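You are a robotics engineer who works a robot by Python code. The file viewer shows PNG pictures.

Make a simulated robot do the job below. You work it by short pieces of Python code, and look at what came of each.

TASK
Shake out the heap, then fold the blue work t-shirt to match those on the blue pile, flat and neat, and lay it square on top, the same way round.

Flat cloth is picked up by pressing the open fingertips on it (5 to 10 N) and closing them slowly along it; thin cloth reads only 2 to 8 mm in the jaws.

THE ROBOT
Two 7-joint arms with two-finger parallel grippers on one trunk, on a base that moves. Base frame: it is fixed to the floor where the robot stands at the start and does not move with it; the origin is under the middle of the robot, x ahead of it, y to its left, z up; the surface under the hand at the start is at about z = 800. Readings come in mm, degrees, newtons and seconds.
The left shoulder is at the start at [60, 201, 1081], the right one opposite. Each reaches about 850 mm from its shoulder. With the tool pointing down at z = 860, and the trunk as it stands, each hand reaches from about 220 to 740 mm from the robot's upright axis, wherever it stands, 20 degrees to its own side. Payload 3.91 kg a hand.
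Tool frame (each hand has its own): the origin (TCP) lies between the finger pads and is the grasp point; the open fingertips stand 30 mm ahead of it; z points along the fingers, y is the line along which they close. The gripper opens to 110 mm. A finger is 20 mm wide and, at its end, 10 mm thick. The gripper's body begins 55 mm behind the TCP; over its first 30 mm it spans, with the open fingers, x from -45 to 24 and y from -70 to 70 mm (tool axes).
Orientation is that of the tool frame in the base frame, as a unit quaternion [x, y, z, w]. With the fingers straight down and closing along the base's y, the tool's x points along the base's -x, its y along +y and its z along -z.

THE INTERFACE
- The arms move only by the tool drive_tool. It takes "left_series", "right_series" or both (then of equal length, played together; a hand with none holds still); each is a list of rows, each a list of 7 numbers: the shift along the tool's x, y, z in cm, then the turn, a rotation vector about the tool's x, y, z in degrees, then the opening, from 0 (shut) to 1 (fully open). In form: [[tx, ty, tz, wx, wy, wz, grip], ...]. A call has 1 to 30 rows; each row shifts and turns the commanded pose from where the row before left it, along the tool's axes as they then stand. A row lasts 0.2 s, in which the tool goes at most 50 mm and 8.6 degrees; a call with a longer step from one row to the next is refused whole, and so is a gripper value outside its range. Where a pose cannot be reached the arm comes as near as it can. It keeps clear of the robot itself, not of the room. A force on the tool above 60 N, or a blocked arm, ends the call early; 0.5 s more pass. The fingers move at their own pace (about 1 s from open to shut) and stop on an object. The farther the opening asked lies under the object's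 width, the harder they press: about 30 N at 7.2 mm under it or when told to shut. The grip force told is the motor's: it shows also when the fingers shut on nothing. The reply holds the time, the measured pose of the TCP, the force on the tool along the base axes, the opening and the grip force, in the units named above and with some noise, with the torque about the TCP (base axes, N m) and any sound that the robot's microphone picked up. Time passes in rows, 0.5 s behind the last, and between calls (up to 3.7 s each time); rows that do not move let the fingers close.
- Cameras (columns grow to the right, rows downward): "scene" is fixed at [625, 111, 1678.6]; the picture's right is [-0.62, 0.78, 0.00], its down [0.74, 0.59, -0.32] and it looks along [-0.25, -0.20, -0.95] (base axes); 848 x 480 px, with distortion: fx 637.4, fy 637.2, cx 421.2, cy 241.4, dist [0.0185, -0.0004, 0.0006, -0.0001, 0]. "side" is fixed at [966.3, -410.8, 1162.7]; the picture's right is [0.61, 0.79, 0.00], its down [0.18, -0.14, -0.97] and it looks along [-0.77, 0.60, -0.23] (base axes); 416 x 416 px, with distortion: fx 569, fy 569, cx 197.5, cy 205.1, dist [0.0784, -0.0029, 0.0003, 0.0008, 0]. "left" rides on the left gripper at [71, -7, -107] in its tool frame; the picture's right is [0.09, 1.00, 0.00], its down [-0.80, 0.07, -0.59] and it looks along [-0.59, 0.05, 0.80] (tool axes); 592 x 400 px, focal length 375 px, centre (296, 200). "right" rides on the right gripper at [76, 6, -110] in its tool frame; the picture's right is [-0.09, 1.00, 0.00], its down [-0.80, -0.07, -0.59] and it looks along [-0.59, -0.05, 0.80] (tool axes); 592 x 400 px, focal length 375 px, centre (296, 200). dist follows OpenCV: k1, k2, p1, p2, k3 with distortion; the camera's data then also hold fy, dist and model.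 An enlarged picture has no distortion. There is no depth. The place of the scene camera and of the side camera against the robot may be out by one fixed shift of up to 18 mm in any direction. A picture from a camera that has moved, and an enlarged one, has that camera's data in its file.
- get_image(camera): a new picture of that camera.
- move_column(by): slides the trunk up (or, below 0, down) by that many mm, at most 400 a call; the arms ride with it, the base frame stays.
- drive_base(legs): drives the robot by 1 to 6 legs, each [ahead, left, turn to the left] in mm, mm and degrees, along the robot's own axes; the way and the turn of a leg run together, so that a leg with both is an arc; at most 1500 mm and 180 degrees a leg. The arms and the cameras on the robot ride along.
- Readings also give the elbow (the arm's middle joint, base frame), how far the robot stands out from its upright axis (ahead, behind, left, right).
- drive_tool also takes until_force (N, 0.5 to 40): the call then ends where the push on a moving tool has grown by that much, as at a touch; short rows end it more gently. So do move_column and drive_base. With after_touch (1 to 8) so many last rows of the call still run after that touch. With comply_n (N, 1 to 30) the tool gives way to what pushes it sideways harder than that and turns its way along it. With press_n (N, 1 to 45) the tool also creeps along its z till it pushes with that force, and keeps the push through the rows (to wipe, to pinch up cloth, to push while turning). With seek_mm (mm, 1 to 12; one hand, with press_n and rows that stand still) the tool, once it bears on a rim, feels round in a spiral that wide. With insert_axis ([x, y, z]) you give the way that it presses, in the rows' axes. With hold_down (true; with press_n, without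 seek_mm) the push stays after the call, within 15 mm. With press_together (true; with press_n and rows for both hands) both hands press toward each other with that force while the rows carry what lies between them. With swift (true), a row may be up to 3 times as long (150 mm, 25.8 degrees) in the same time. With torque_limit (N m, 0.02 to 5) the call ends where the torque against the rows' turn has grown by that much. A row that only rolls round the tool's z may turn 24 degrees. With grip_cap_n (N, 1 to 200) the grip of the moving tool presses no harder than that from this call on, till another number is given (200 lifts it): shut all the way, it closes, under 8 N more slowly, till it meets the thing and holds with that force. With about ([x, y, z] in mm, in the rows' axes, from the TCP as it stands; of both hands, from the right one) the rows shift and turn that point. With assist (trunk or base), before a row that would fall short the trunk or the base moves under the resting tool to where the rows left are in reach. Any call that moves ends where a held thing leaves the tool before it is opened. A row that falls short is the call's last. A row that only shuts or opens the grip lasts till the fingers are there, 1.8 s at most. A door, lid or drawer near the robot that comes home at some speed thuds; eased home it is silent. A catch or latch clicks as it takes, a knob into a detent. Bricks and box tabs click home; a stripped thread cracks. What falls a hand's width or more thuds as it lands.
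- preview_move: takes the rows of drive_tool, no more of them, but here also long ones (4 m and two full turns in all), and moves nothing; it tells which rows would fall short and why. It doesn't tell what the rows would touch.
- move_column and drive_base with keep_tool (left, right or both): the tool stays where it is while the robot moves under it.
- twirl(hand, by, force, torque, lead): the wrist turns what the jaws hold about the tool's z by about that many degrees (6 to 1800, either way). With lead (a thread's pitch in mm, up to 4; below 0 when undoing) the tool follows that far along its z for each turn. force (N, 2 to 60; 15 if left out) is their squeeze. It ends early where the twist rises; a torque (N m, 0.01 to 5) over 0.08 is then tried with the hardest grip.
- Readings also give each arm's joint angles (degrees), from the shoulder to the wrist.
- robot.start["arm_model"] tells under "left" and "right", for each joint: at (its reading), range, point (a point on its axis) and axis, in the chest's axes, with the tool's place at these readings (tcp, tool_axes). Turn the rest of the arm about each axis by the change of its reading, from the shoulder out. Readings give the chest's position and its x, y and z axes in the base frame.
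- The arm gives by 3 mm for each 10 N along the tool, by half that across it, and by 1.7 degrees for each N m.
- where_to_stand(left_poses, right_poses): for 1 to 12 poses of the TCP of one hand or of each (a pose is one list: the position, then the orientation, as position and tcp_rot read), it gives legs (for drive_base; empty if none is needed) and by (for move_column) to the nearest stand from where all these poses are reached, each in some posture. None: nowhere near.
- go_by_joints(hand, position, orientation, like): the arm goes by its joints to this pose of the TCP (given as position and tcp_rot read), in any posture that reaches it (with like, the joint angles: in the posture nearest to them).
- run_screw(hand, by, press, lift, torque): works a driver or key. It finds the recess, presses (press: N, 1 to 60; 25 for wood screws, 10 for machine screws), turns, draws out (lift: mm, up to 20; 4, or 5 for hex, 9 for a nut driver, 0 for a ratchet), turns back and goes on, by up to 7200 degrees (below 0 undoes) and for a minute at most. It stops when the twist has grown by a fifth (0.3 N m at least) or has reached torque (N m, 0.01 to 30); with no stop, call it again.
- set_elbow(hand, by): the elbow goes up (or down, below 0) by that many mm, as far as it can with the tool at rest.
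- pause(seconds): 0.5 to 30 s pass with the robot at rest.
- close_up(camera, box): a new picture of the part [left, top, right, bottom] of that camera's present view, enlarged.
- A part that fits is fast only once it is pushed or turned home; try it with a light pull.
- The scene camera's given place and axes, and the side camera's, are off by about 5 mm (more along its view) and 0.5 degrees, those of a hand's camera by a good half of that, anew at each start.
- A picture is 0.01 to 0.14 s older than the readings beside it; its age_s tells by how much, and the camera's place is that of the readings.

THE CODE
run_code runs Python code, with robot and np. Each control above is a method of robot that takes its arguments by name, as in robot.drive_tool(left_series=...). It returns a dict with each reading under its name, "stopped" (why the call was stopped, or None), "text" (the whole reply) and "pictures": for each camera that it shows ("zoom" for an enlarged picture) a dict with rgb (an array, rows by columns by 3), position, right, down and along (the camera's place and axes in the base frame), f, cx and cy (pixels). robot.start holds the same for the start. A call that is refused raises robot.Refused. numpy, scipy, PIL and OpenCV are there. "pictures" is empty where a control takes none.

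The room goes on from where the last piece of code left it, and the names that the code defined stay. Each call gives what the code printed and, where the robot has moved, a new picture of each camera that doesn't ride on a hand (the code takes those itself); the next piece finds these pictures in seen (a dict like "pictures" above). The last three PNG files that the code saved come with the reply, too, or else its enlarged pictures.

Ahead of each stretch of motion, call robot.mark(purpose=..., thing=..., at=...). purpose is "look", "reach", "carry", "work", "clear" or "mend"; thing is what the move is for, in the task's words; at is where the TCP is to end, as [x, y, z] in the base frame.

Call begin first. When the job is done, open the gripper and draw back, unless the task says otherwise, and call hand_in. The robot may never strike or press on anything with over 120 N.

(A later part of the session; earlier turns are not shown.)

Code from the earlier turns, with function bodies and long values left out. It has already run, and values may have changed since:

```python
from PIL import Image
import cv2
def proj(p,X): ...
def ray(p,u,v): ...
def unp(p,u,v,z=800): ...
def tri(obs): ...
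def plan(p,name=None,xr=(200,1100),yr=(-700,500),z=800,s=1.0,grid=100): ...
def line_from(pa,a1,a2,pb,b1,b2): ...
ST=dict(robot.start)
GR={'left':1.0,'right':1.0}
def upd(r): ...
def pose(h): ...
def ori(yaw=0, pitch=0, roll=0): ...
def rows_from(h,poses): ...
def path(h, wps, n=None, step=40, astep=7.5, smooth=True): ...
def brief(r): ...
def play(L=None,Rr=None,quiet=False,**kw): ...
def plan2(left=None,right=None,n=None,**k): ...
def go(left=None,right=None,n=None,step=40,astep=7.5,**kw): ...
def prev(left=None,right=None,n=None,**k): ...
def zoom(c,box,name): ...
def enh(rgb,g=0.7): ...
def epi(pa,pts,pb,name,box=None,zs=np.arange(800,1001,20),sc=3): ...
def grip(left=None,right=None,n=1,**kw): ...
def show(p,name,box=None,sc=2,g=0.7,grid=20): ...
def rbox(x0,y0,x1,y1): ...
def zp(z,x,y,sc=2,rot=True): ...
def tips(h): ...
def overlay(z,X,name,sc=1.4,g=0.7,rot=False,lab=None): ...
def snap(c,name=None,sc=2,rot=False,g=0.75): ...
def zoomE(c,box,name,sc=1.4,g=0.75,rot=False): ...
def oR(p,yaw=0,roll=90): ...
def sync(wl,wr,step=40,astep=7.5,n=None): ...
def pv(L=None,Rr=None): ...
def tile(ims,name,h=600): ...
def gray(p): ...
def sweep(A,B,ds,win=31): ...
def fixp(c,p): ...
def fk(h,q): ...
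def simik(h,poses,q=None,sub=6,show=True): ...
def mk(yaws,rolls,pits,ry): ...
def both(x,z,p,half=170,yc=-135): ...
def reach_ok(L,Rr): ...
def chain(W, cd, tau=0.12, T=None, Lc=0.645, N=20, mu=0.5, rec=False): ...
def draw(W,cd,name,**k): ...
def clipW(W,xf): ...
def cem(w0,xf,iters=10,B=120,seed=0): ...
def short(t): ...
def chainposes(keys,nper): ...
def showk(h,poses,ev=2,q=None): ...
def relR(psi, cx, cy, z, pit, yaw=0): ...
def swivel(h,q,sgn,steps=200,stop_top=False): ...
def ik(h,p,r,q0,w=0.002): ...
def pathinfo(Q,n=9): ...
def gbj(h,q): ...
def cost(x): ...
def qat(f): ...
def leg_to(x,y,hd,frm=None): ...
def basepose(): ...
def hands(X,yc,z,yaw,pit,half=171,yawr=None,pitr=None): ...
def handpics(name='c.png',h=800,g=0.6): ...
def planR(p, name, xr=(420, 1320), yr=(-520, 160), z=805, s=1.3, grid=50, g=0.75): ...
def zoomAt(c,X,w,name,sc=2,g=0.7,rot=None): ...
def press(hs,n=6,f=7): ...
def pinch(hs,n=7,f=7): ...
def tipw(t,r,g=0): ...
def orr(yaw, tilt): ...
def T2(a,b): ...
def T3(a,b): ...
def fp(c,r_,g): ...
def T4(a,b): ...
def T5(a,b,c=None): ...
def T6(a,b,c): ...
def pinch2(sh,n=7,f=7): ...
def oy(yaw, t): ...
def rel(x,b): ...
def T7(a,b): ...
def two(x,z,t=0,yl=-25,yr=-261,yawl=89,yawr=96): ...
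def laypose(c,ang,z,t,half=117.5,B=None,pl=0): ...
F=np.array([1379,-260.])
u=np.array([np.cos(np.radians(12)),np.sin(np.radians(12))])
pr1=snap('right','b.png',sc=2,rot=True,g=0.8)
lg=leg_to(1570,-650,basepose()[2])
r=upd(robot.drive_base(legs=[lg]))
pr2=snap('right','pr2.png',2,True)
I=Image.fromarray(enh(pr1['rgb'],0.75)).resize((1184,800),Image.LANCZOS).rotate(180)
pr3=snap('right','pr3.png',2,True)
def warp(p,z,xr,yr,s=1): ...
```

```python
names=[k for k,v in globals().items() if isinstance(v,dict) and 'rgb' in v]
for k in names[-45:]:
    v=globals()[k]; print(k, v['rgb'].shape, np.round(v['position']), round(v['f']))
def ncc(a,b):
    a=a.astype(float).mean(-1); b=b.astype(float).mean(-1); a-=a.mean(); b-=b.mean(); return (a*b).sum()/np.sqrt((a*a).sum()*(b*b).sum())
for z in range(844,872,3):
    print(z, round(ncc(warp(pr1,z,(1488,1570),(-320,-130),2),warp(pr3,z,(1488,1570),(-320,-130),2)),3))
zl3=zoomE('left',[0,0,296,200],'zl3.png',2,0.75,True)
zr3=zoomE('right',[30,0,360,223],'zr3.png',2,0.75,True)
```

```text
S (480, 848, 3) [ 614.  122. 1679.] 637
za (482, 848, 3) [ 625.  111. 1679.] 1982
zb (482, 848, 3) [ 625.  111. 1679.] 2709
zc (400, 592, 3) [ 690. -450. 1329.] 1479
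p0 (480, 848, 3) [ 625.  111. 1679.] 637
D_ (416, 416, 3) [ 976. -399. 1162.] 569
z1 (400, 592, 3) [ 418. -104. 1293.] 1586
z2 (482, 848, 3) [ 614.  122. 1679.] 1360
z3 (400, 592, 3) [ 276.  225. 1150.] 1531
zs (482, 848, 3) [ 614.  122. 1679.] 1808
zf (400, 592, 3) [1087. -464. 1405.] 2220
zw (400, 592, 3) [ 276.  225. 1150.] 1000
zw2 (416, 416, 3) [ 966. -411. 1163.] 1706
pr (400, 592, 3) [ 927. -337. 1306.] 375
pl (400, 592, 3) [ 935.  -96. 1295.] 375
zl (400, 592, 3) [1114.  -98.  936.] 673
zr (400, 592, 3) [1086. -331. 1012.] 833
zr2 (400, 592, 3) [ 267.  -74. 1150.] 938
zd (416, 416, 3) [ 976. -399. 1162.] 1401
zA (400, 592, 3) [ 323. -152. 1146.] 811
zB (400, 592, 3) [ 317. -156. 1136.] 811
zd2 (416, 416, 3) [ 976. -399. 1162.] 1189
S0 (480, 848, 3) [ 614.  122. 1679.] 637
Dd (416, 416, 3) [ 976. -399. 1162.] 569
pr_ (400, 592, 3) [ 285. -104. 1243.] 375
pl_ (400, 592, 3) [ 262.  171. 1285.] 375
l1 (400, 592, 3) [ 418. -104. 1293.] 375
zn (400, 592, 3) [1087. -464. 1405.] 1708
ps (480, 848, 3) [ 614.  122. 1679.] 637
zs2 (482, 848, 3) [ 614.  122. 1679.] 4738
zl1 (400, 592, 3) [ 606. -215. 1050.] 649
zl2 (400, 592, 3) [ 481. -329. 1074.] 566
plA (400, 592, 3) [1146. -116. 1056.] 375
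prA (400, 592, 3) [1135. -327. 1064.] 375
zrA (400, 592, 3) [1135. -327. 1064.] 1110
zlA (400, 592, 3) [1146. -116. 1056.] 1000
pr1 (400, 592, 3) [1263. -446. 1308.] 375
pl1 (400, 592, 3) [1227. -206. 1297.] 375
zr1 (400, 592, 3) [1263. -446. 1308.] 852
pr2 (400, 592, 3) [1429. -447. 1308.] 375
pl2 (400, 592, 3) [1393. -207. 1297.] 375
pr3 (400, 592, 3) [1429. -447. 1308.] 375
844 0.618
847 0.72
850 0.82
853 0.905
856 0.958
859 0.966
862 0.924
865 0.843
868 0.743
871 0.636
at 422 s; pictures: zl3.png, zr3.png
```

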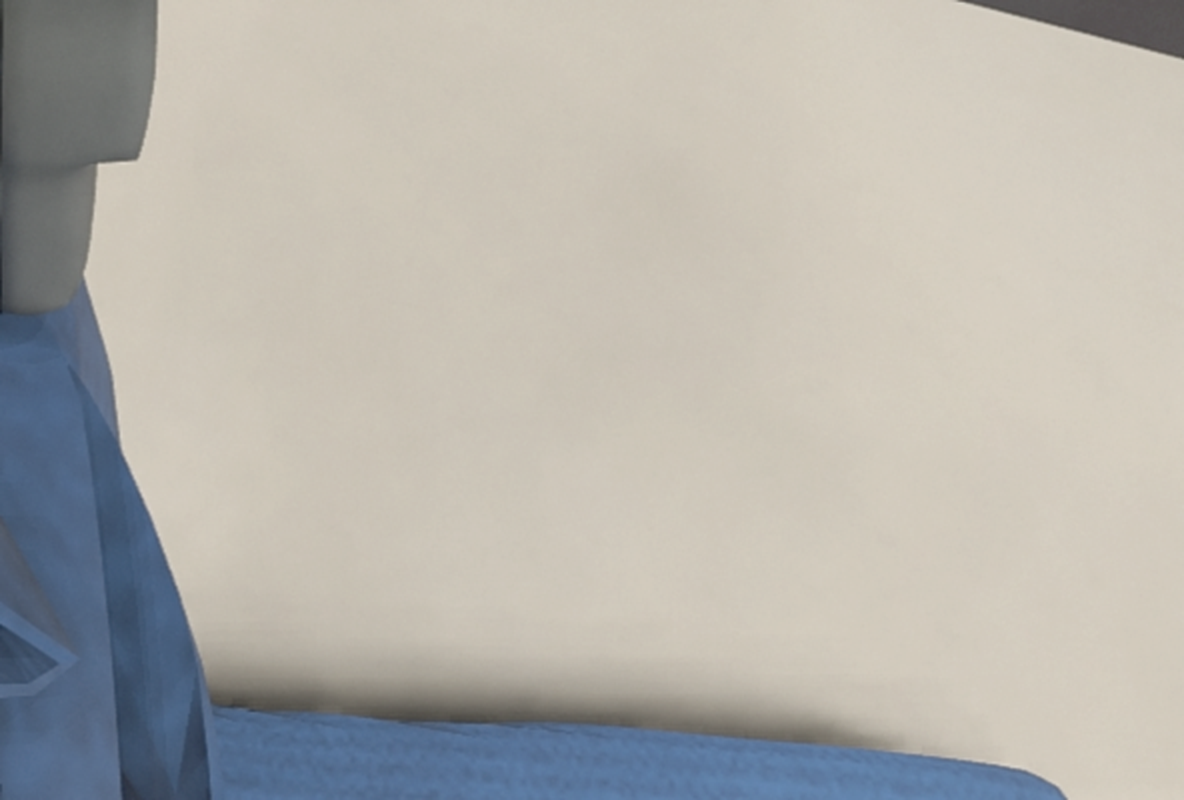

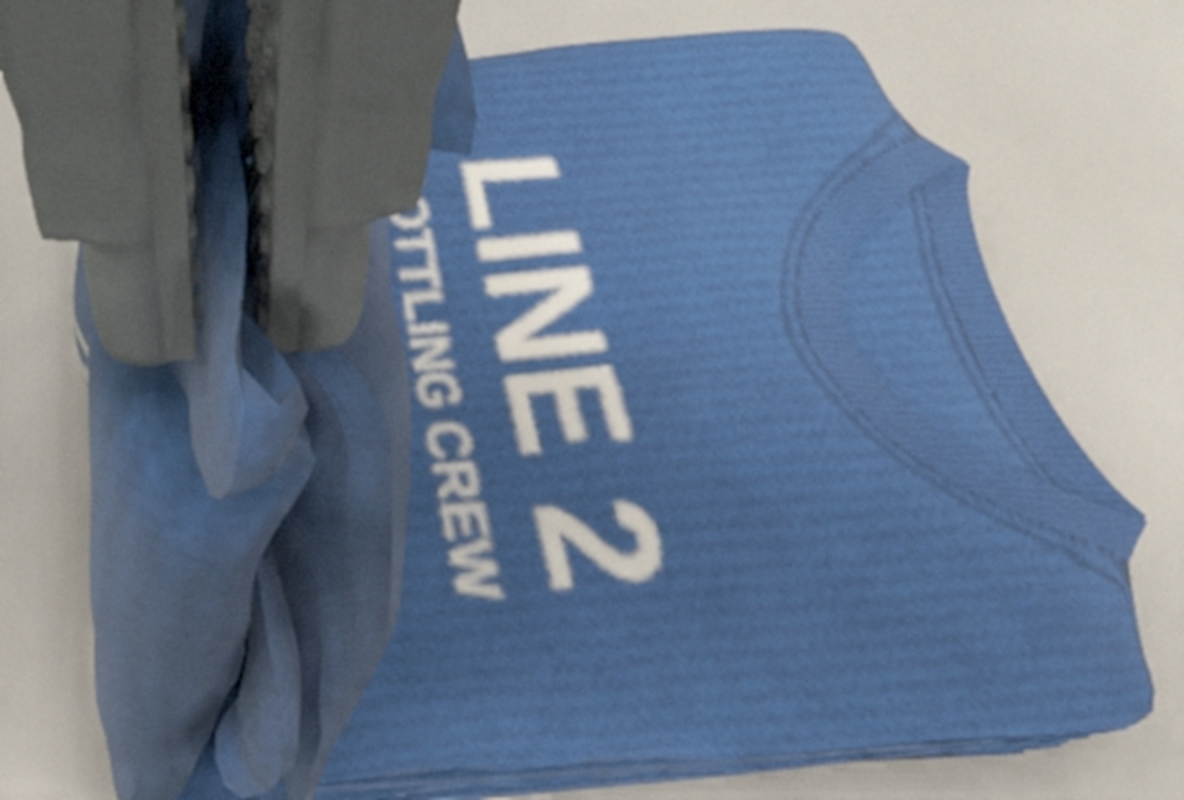

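```python
for z in (847,852,858):
    print('z',z)
    print(' L far edge',[np.round(unp(*zp(zl3,x,y),z=z)[:2]).tolist() for x,y in[(220,708),(600,725),(900,753),(1030,772),(1066,798)]])
    print(' R far edge',[np.round(unp(*zp(zr3,x,y),z=z)[:2]).tolist() for x,y in[(480,58),(650,38),(810,30),(850,40),(875,80)]])
    print(' R collar',[np.round(unp(*zp(zr3,x,y),z=z)[:2]).tolist() for x,y in[(915,130),(968,165),(1145,520),(1128,570),(1153,700),(1140,720)]])
    print(' R near',[np.round(unp(*zp(zr3,x,y),z=z)[:2]).tolist() for x,y in[(330,778),(600,762),(900,742),(1100,730)]])
    print(' R1 fold',[np.round(unp(*zp(pr1,x,y),z=z)[:2]).tolist() for x,y in[(760,423),(747,440),(755,520),(772,600),(800,700),(828,798),(880,418),(1000,403)]])
A=planR(pr1,None,xr=(1300,1780),yr=(-450,-10),z=858,s=2,grid=50); B=planR(pr3,None,xr=(1300,1780),yr=(-450,-10),z=858,s=2,grid=50)
a=np.array(A); b=np.array(B); c=a.copy(); c[:,420:]=b[:,420:]; Image.fromarray(c).save('q1.png')
for k in ['plA','prA']:
    Image.fromarray(enh(globals()[k]['rgb'],0.75)).resize((1184,800),Image.LANCZOS).rotate(180).save(k+'.png')
```

```text
z 847
 L far edge [[1427.0, -104.0], [1528.0, -77.0], [1607.0, -60.0], [1640.0, -54.0], [1649.0, -58.0]]
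 R far edge [[1497.0, -83.0], [1571.0, -62.0], [1641.0, -49.0], [1658.0, -52.0], [1665.0, -73.0]]
 R collar [[1678.0, -98.0], [1696.0, -113.0], [1727.0, -256.0], [1717.0, -274.0], [1713.0, -315.0], [1708.0, -322.0]]
 R near [[1454.0, -370.0], [1537.0, -355.0], [1631.0, -338.0], [1694.0, -327.0]]
 R1 fold [[1353.0, -115.0], [1344.0, -132.0], [1349.0, -197.0], [1359.0, -253.0], [1374.0, -312.0], [1387.0, -363.0], [1443.0, -99.0], [1536.0, -73.0]]
z 852
 L far edge [[1427.0, -105.0], [1527.0, -78.0], [1604.0, -61.0], [1638.0, -56.0], [1646.0, -60.0]]
 R far edge [[1496.0, -87.0], [1569.0, -66.0], [1639.0, -53.0], [1655.0, -57.0], [1663.0, -77.0]]
 R collar [[1675.0, -102.0], [1693.0, -117.0], [1724.0, -258.0], [1713.0, -276.0], [1710.0, -317.0], [1705.0, -323.0]]
 R near [[1454.0, -371.0], [1536.0, -356.0], [1629.0, -339.0], [1691.0, -328.0]]
 R1 fold [[1352.0, -119.0], [1343.0, -135.0], [1348.0, -199.0], [1358.0, -255.0], [1373.0, -314.0], [1386.0, -364.0], [1441.0, -103.0], [1533.0, -77.0]]
z 858
 L far edge [[1426.0, -106.0], [1525.0, -80.0], [1602.0, -63.0], [1634.0, -58.0], [1643.0, -62.0]]
 R far edge [[1496.0, -91.0], [1568.0, -71.0], [1636.0, -58.0], [1652.0, -62.0], [1660.0, -82.0]]
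 R collar [[1672.0, -106.0], [1690.0, -121.0], [1720.0, -260.0], [1710.0, -278.0], [1707.0, -319.0], [1701.0, -325.0]]
 R near [[1454.0, -372.0], [1535.0, -357.0], [1626.0, -340.0], [1688.0, -329.0]]
 R1 fold [[1351.0, -123.0], [1342.0, -139.0], [1347.0, -203.0], [1357.0, -257.0], [1372.0, -316.0], [1384.0, -365.0], [1439.0, -107.0], [1529.0, -82.0]]
at 422 s; pictures: q1.png, plA.png, prA.png
```

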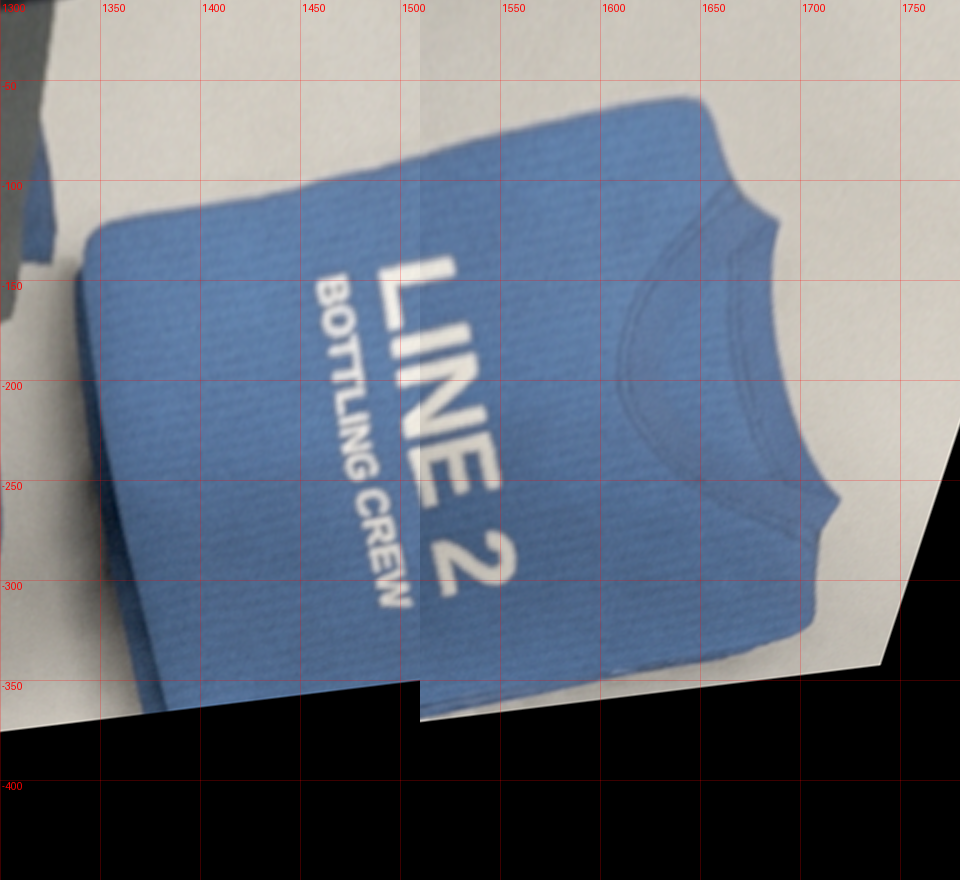

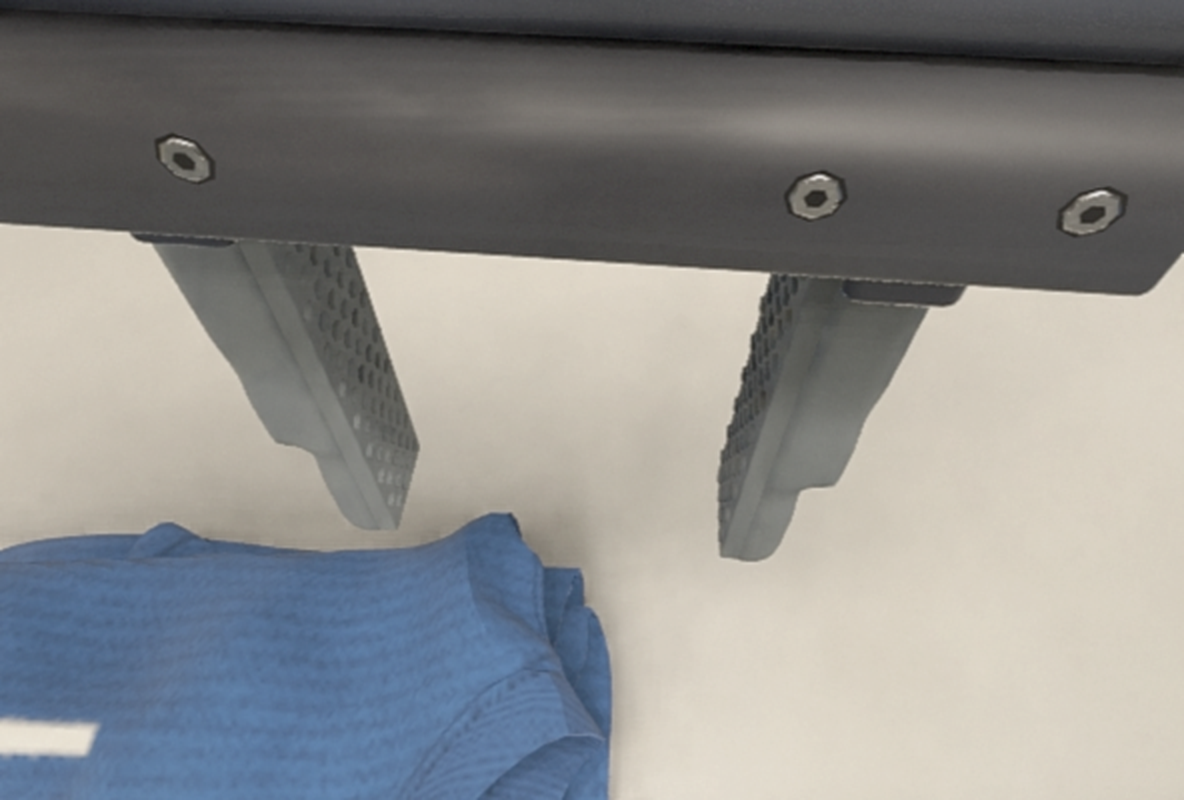

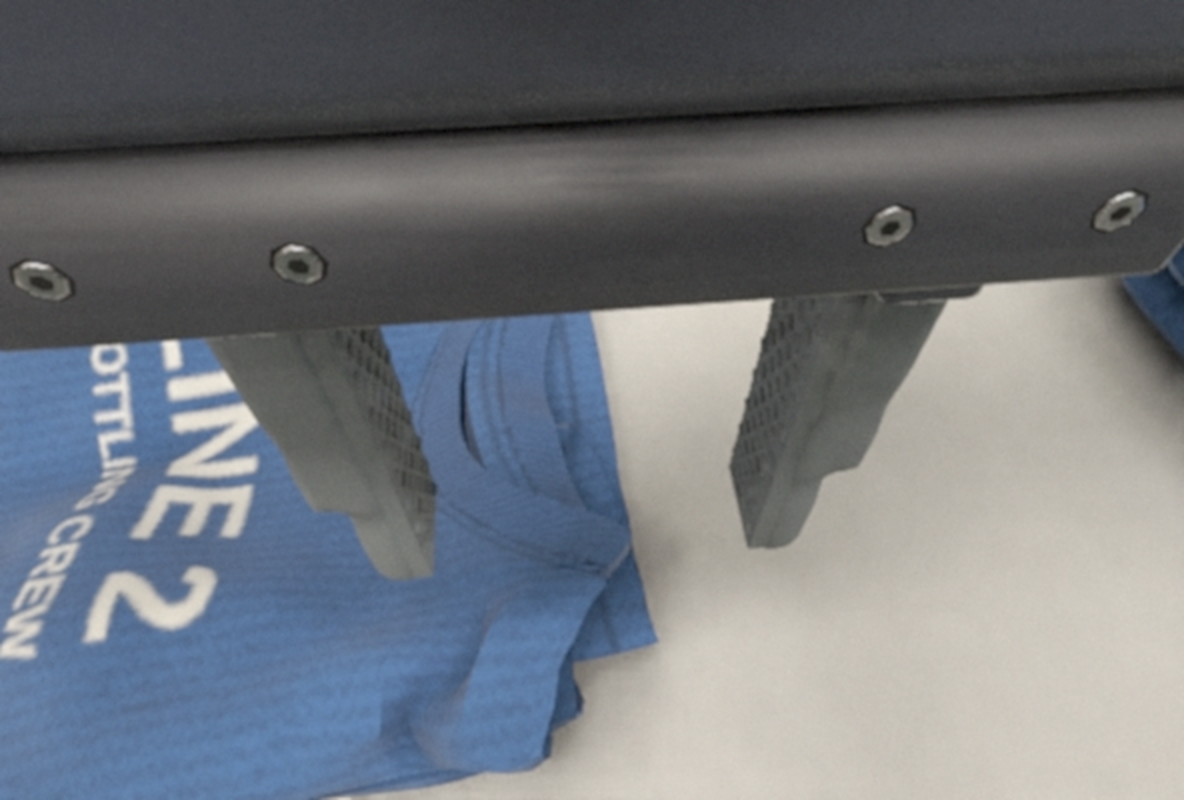

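```python
F=np.array([1360.,-255.]); ANG=11.6; u=np.array([np.cos(np.radians(ANG)),np.sin(np.radians(ANG))]); v=np.array([-u[1],u[0]])
def lw(keys,dv=0):
    W=[laypose(F+s*u+dv*v,ANG,z,t,pl=pl) for s,z,t,pl in keys]
    return [w[0] for w in W],[w[1] for w in W]
keys=[(14,1150,0,0),(10,1128,0,0),(85,1070,-8,2),(188,971,-16,6),(274,890,-24,10),(280,880,-32,12)]
wl,wr=lw(keys); L,Rr=sync(wl,wr,step=22,astep=5)
print(len(L),reach_ok(L,Rr))
showk('left',L,3); print(); showk('right',Rr,3); print(GR)
```

```text
21 (True, 'every row is in reach')
[  7  31  24  78 -33  80  34] el [-323  228 1408] tcp [-213  514 1149]
[ -1  38  22  79 -39  78  44] el [-292  264 1395] tcp [-162  524 1111]
[ -8  46  19  78 -44  76  52] el [-254  297 1375] tcp [-114  533 1068]
[-14  55  17  74 -48  75  59] el [-209  325 1348] tcp [ -68  542 1024]
[-20  65  14  66 -50  76  64] el [-156  346 1311] tcp [-21 550 980]
[-25  77  12  54 -52  80  67] el [ -98  355 1261] tcp [ 26 559 936]
[-32  92   9  33 -54  91  65] el [ -35  346 1191] tcp [ 56 564 905]

[-62  40  -1  86  -9  71  54] el [ 108  164 1452] tcp [-166  284 1149]
[-55  34  -1 101  -8  57  48] el [ 151  169 1460] tcp [-115  295 1111]
[-47  31  -1 112  -7  45  40] el [ 180  180 1459] tcp [ -67  304 1068]
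[-36  31  -1 120  -5  35  29] el [ 202  201 1451] tcp [ -21  314 1024]
[-21  33   1 125  -4  25  16] el [ 232  234 1432] tcp [ 26 323 980]
[ -3  38   6 127  -4  20   1] el [ 279  269 1398] tcp [ 72 333 937]
[ 21  44  17 124  -3  20 -15] el [ 359  285 1342] tcp [102 339 905]
{'left': np.float64(0.0), 'right': np.float64(0.0)}
at 422 s; pictures: scene, side
```

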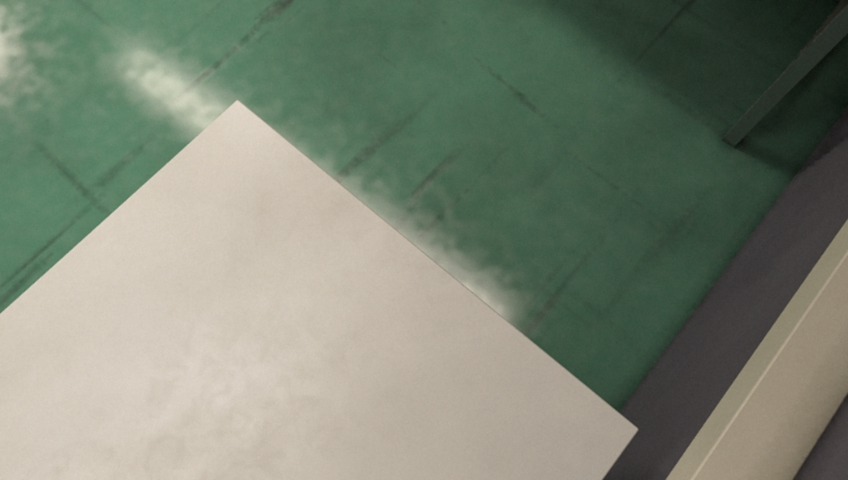

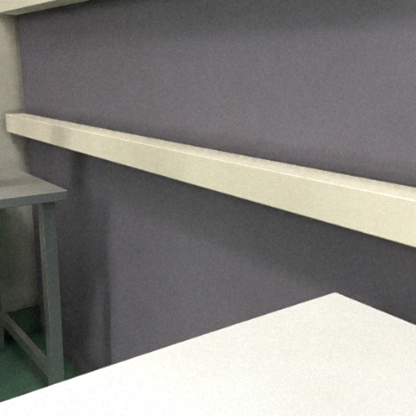

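```python
wl,wr=lw([(12,1156,0,0),(3,1138,0,0),(3,1124,0,0),(30,1104,-3,1),(78,1068,-8,2)])
L,Rr=sync(wl,wr,step=12,astep=4)
robot.mark(purpose='carry',thing='blue work t-shirt',at=[float(x) for x in np.round(Rr[-1][0])])
r=play(L,Rr)
pr4=snap('right','pr4.png',2,True); pl4=snap('left','pl4.png',2,True)
planR(pr4,'q1.png',xr=(1300,1780),yr=(-450,-10),z=865,s=2,grid=50)
```

```text
t 425.5 stop=None
 left p=[1416.7 -124.3 1097.2] z=[-0.14  0.01 -0.99] y=[-0.97 -0.2   0.13] F=[-0.2, 0.2, -0.5] gap=6.4 j=[-3, 39, 20, 80, -40, 77, 45] el=[1289.0, -382.0, 1394.0]
 right p=[1463.6 -352.9 1097.1] z=[-0.14 -0.02 -0.99] y=[-0.97 -0.2   0.14] F=[-0.3, 0.0, -0.2] gap=6.4 j=[-53, 33, -1, 104, -7, 53, 47] el=[1729.0, -478.0, 1460.0]
at 426 s; pictures: scene, side, pr4.png, pl4.png, q1.png
```

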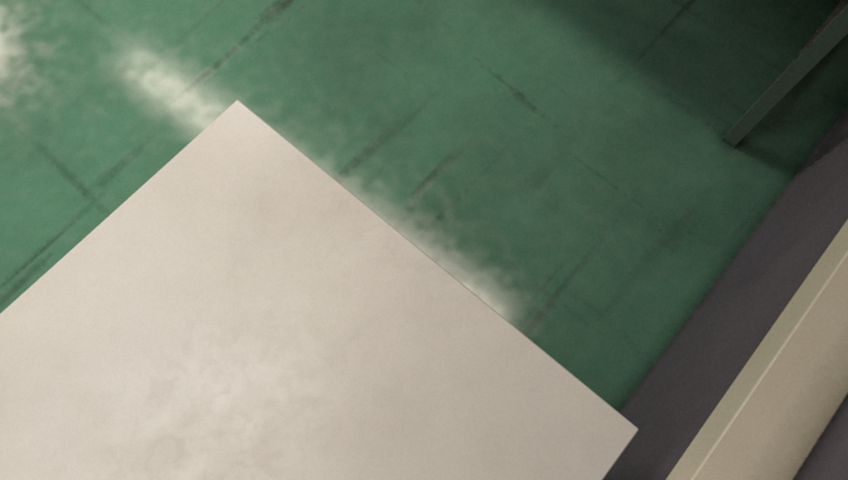

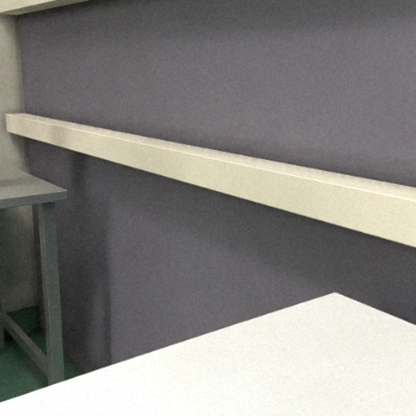

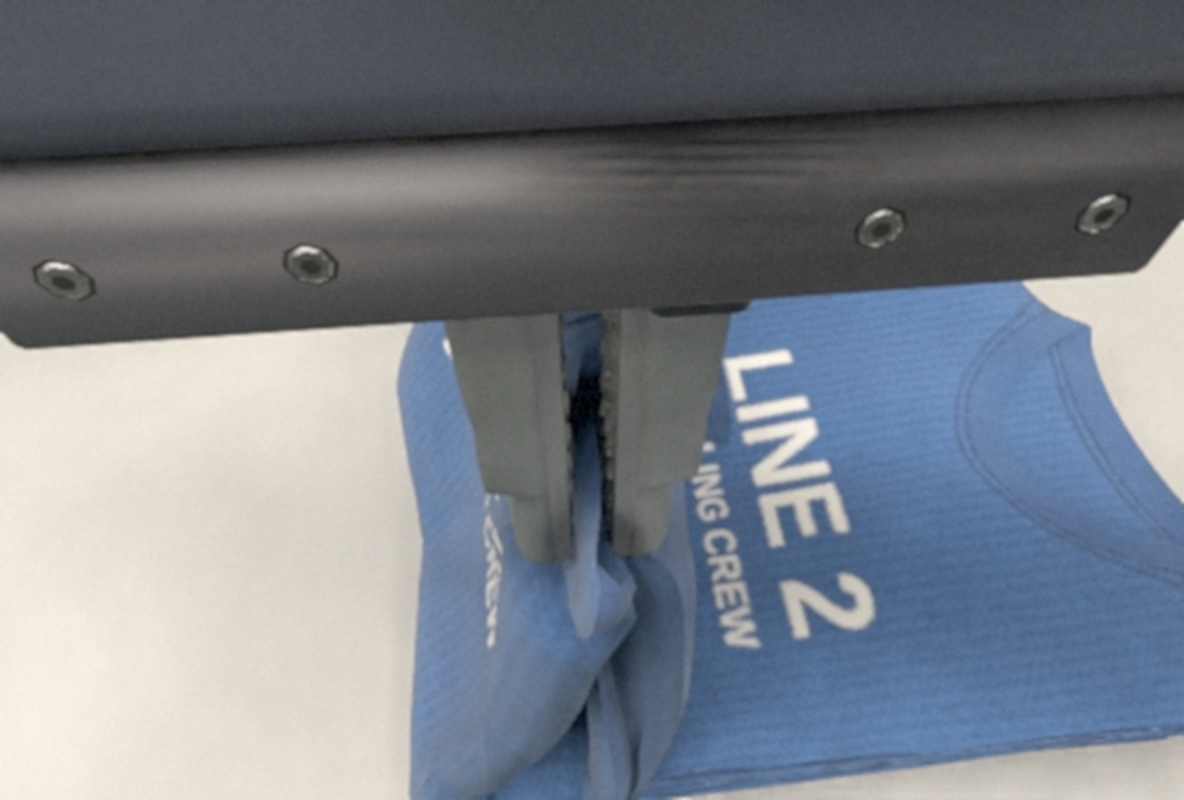

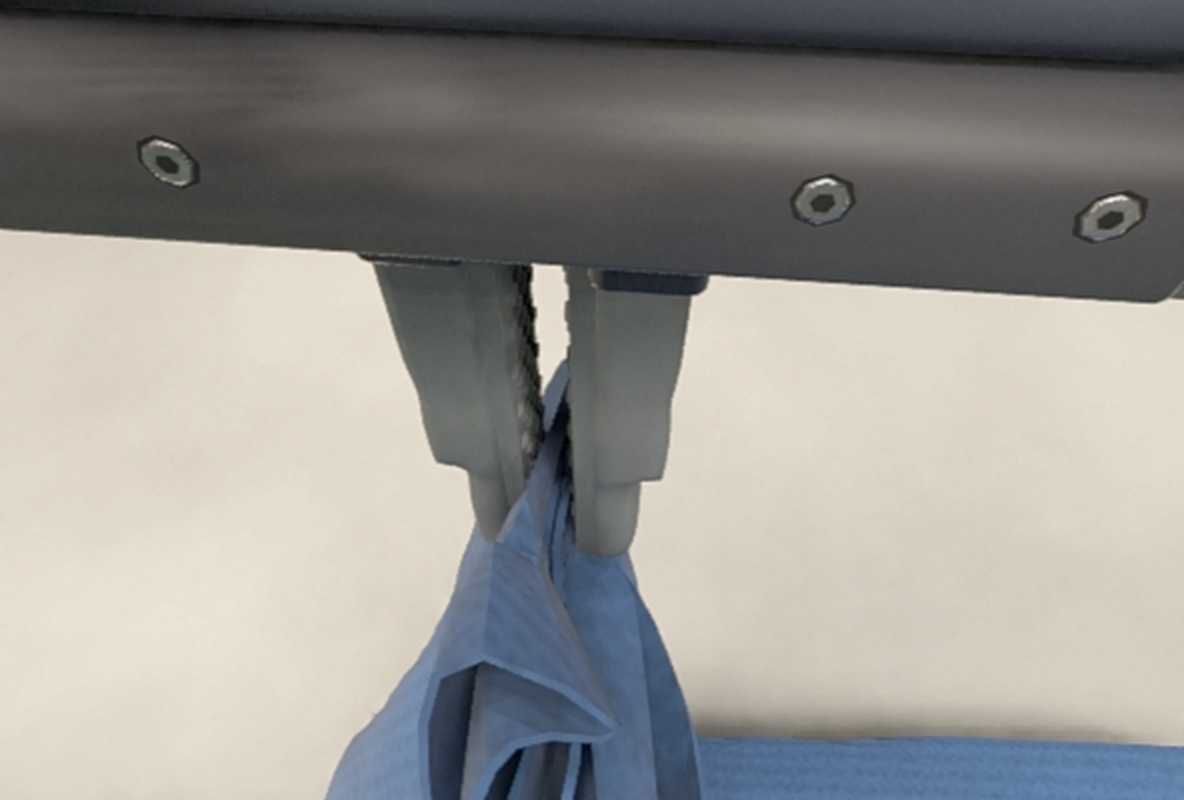

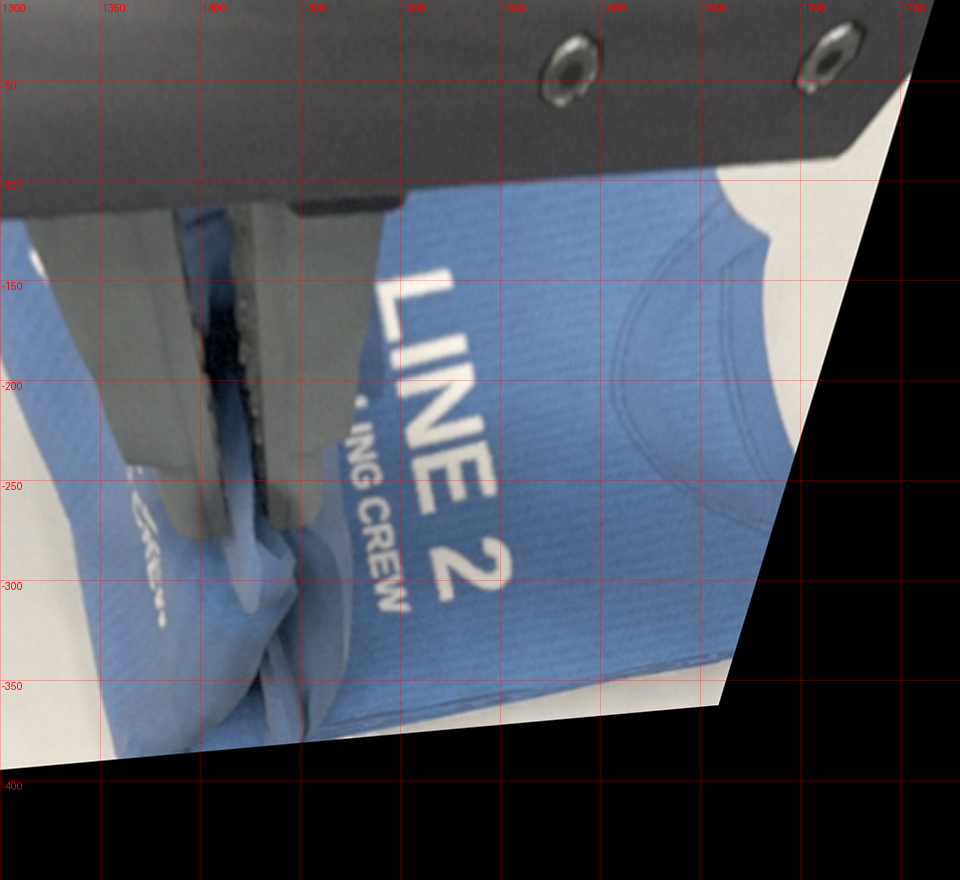

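```python
wl,wr=lw([(140,1030,-13,4),(205,985,-19,6)])
L,Rr=sync(wl,wr,step=14,astep=4)
robot.mark(purpose='carry',thing='blue work t-shirt',at=[float(x) for x in np.round(Rr[-1][0])])
r=play(L,Rr)
pr5=snap('right','pr5.png',2,True); pl5=snap('left','pl5.png',2,True)
def pilepts(z=858):
    pts=[(1351,-123),(1342,-139),(1347,-203),(1357,-257),(1372,-316),(1384,-365),(1390,-383),(1454,-372),(1535,-357),(1626,-340),(1688,-329),(1707,-319),(1710,-278),(1720,-260),(1690,-121),(1672,-106),(1652,-62),(1636,-58),(1568,-71),(1496,-91),(1439,-107)]
    return [np.array([x,y,z],float) for x,y in pts]
overlay(pr5,pilepts(),'pr5.png',2,0.75,True); overlay(pl5,pilepts(),'pl5.png',2,0.75,True)
```

```text
t 429.4 stop=None
 left p=[1546.5  -99.5 1012.5] z=[-0.34  0.03 -0.94] y=[-0.92 -0.22  0.32] F=[-0.4, 0.1, -0.5] gap=6.4 j=[-21, 62, 14, 65, -48, 81, 62] el=[1413.0, -314.0, 1326.0]
 right p=[1594.2 -326.  1013.6] z=[-0.32 -0.07 -0.95] y=[-0.92 -0.2   0.33] F=[-0.4, -0.3, 0.1] gap=6.4 j=[-23, 28, 2, 124, -1, 32, 15] el=[1815.0, -445.0, 1445.0]
at 430 s; pictures: scene, side, pr5.png, pl5.png
```

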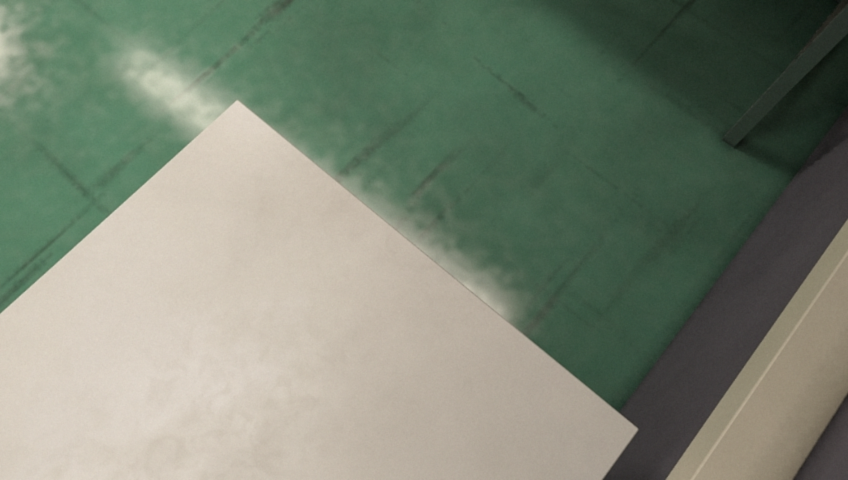

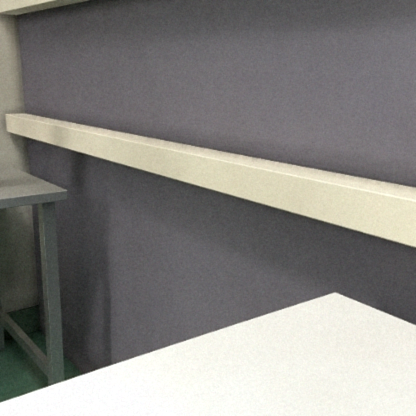

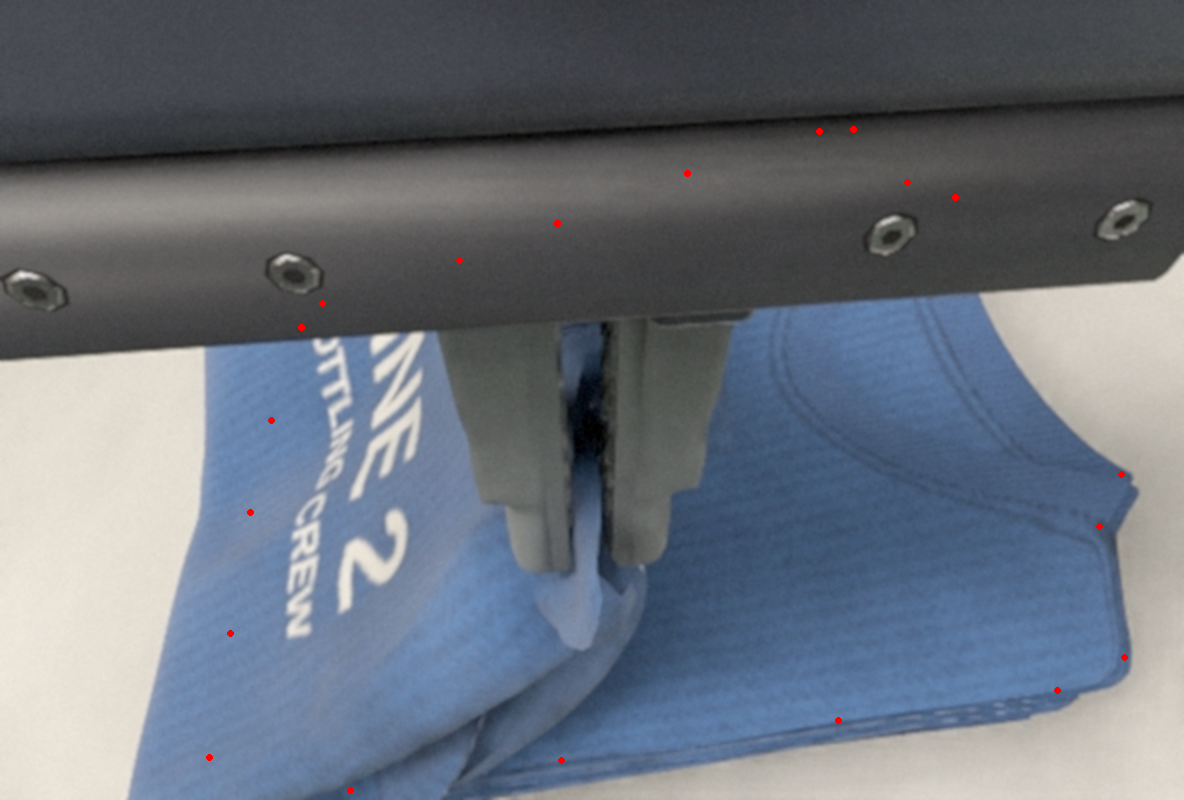

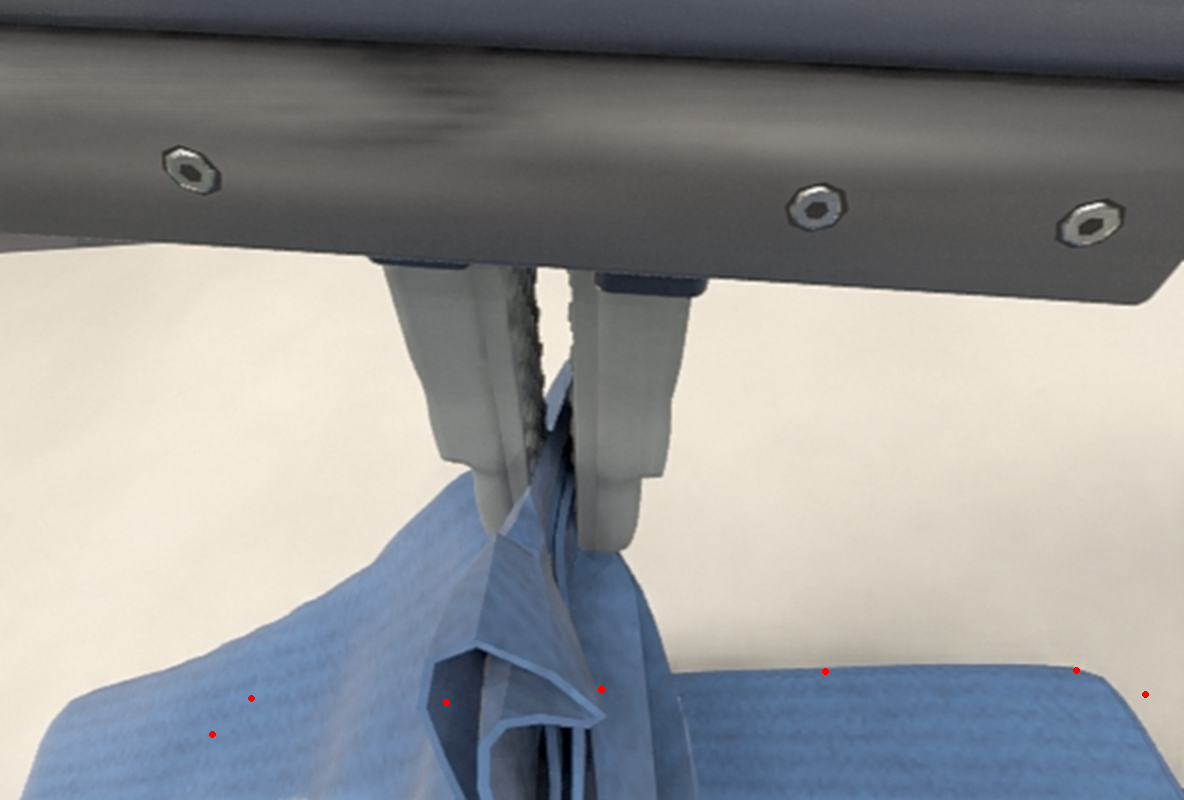

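```python
def uv_(X): d=np.asarray(X)[:2]-F; return np.round([d@u,d@v]+list(np.asarray(X)[2:]))
for z in (840,860,875,890):
    print(z,'R5',[uv_(unp(*zp(pr5,x,y),z=z))[:2].tolist() for x,y in[(205,350),(203,450),(197,525),(160,660),(130,798)]])
    print(z,'L5',[uv_(unp(*zp(pl5,x,y),z=z))[:2].tolist() for x,y in[(22,798),(50,730),(75,700),(190,660),(280,620)]])
    print(z,'R4',[uv_(unp(*zp(pr4,x,y),z=z))[:2].tolist() for x,y in[(400,390),(422,545),(412,680),(410,798)]])
X,e=tri([zp(pr4,422,545),zp(pr5,197,525)]); print(uv_(X),e)
print('pile collar tip',uv_(tri([zp(pr3,1101,646),zp(pr5,1130,477)])[0]), 'pile far edge L',[uv_(unp(*zp(pl5,x,y),z=858))[:2].tolist() for x,y in[(700,672),(900,664),(1076,667),(1105,680),(1150,745)]])
print('pile near R',[uv_(unp(*zp(pr5,x,y),z=858))[:2].tolist() for x,y in[(561,763),(838,722),(1058,692),(1115,660)]])
zr5=zoomE('right',[296,0,592,200],'zr5.png',2,0.75,True)
```

```text
840 R5 [[-85.0, 146.0], [-64.0, 63.0], [-55.0, 13.0], [-57.0, -59.0], [-54.0, -118.0]]
840 L5 [[-102.0, 96.0], [-109.0, 124.0], [-104.0, 138.0], [-45.0, 157.0], [-2.0, 175.0]]
840 R4 [[-56.0, 112.0], [-37.0, -0.0], [-39.0, -74.0], [-37.0, -126.0]]
860 R5 [[-61.0, 122.0], [-42.0, 45.0], [-33.0, -2.0], [-35.0, -68.0], [-32.0, -123.0]]
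860 L5 [[-75.0, 91.0], [-81.0, 118.0], [-77.0, 130.0], [-22.0, 147.0], [17.0, 164.0]]
860 R4 [[-48.0, 96.0], [-30.0, -11.0], [-32.0, -80.0], [-30.0, -130.0]]
875 R5 [[-43.0, 104.0], [-25.0, 32.0], [-17.0, -13.0], [-19.0, -75.0], [-16.0, -127.0]]
875 L5 [[-54.0, 87.0], [-60.0, 112.0], [-56.0, 124.0], [-5.0, 140.0], [32.0, 156.0]]
875 R4 [[-42.0, 83.0], [-25.0, -19.0], [-27.0, -85.0], [-25.0, -133.0]]
890 R5 [[-26.0, 86.0], [-9.0, 18.0], [-1.0, -23.0], [-2.0, -82.0], [-0.0, -131.0]]
890 L5 [[-34.0, 84.0], [-39.0, 107.0], [-35.0, 118.0], [13.0, 133.0], [47.0, 148.0]]
890 R4 [[-36.0, 71.0], [-19.0, -26.0], [-21.0, -90.0], [-20.0, -135.0]]
[-28.  -9. 864.] [array([-0.5,  3.6]), array([ 0.5, -3.8])]
pile collar tip [356. -76. 850.] pile far edge L [[200.0, 139.0], [263.0, 140.0], [310.0, 139.0], [316.0, 135.0], [322.0, 117.0]]
pile near R [[151.0, -136.0], [243.0, -137.0], [306.0, -139.0], [324.0, -133.0]]
at 430 s; pictures: zr5.png
```

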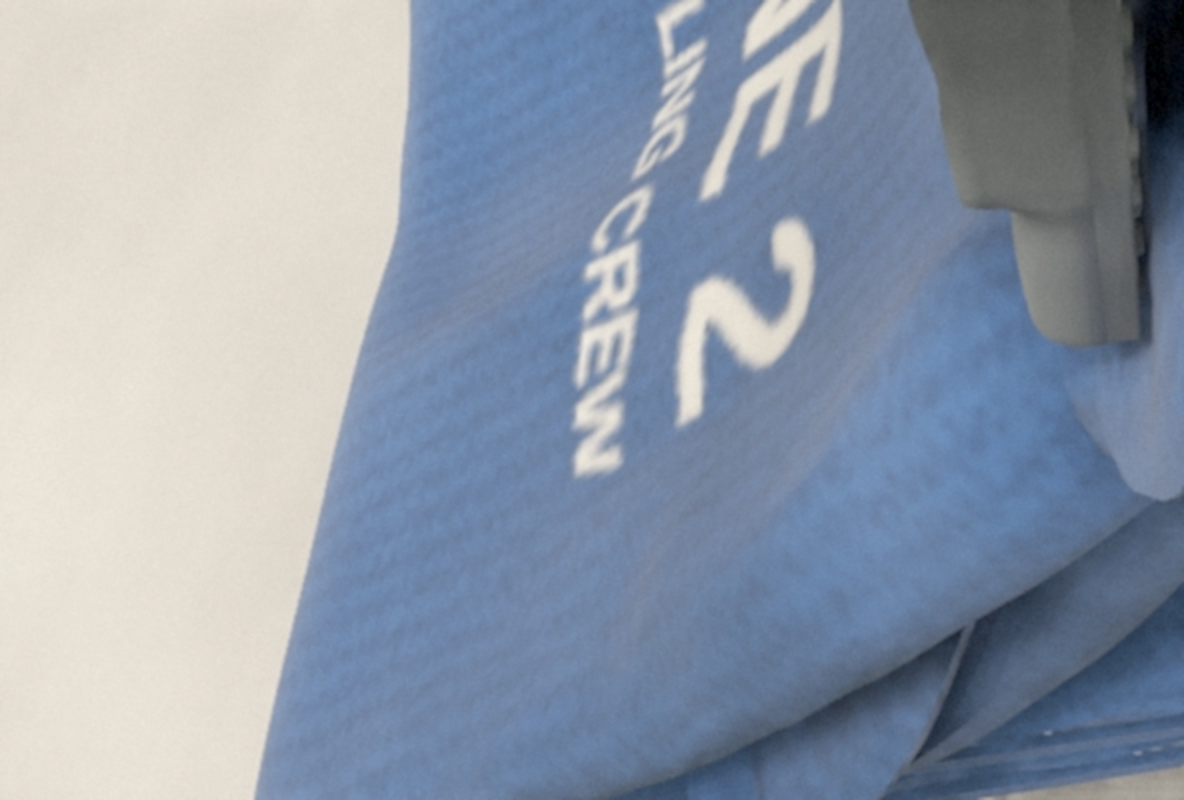

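```python
wl,wr=lw([(245,950,-24,8),(270,915,-28,10)])
L,Rr=sync(wl,wr,step=11,astep=3)
print(reach_ok(L,Rr))
robot.mark(purpose='carry',thing='blue work t-shirt',at=[float(x) for x in np.round(Rr[-1][0])])
r=play(L,Rr)
pr6=snap('right','pr6.png',2,True); pl6=snap('left','pl6.png',2,True)
overlay(pr6,pilepts(),'pr6.png',2,0.75,True); overlay(pl6,pilepts(),'pl6.png',2,0.75,True)
```

```text
(True, 'every row is in reach')
t 432.4 stop=None
 left p=[1615.4  -87.   941. ] z=[-0.5   0.05 -0.87] y=[-0.84 -0.26  0.47] F=[-0.3, -0.1, -0.3] gap=6.4 j=[-30, 83, 9, 44, -51, 88, 65] el=[1510.0, -302.0, 1239.0]
 right p=[1661.9 -313.8  941.2] z=[-0.46 -0.1  -0.88] y=[-0.86 -0.17  0.47] F=[-0.6, -0.1, 0.3] gap=6.4 j=[7, 36, 10, 126, 4, 23, -13] el=[1887.0, -390.0, 1390.0]
at 433 s; pictures: scene, side, pr6.png, pl6.png
```

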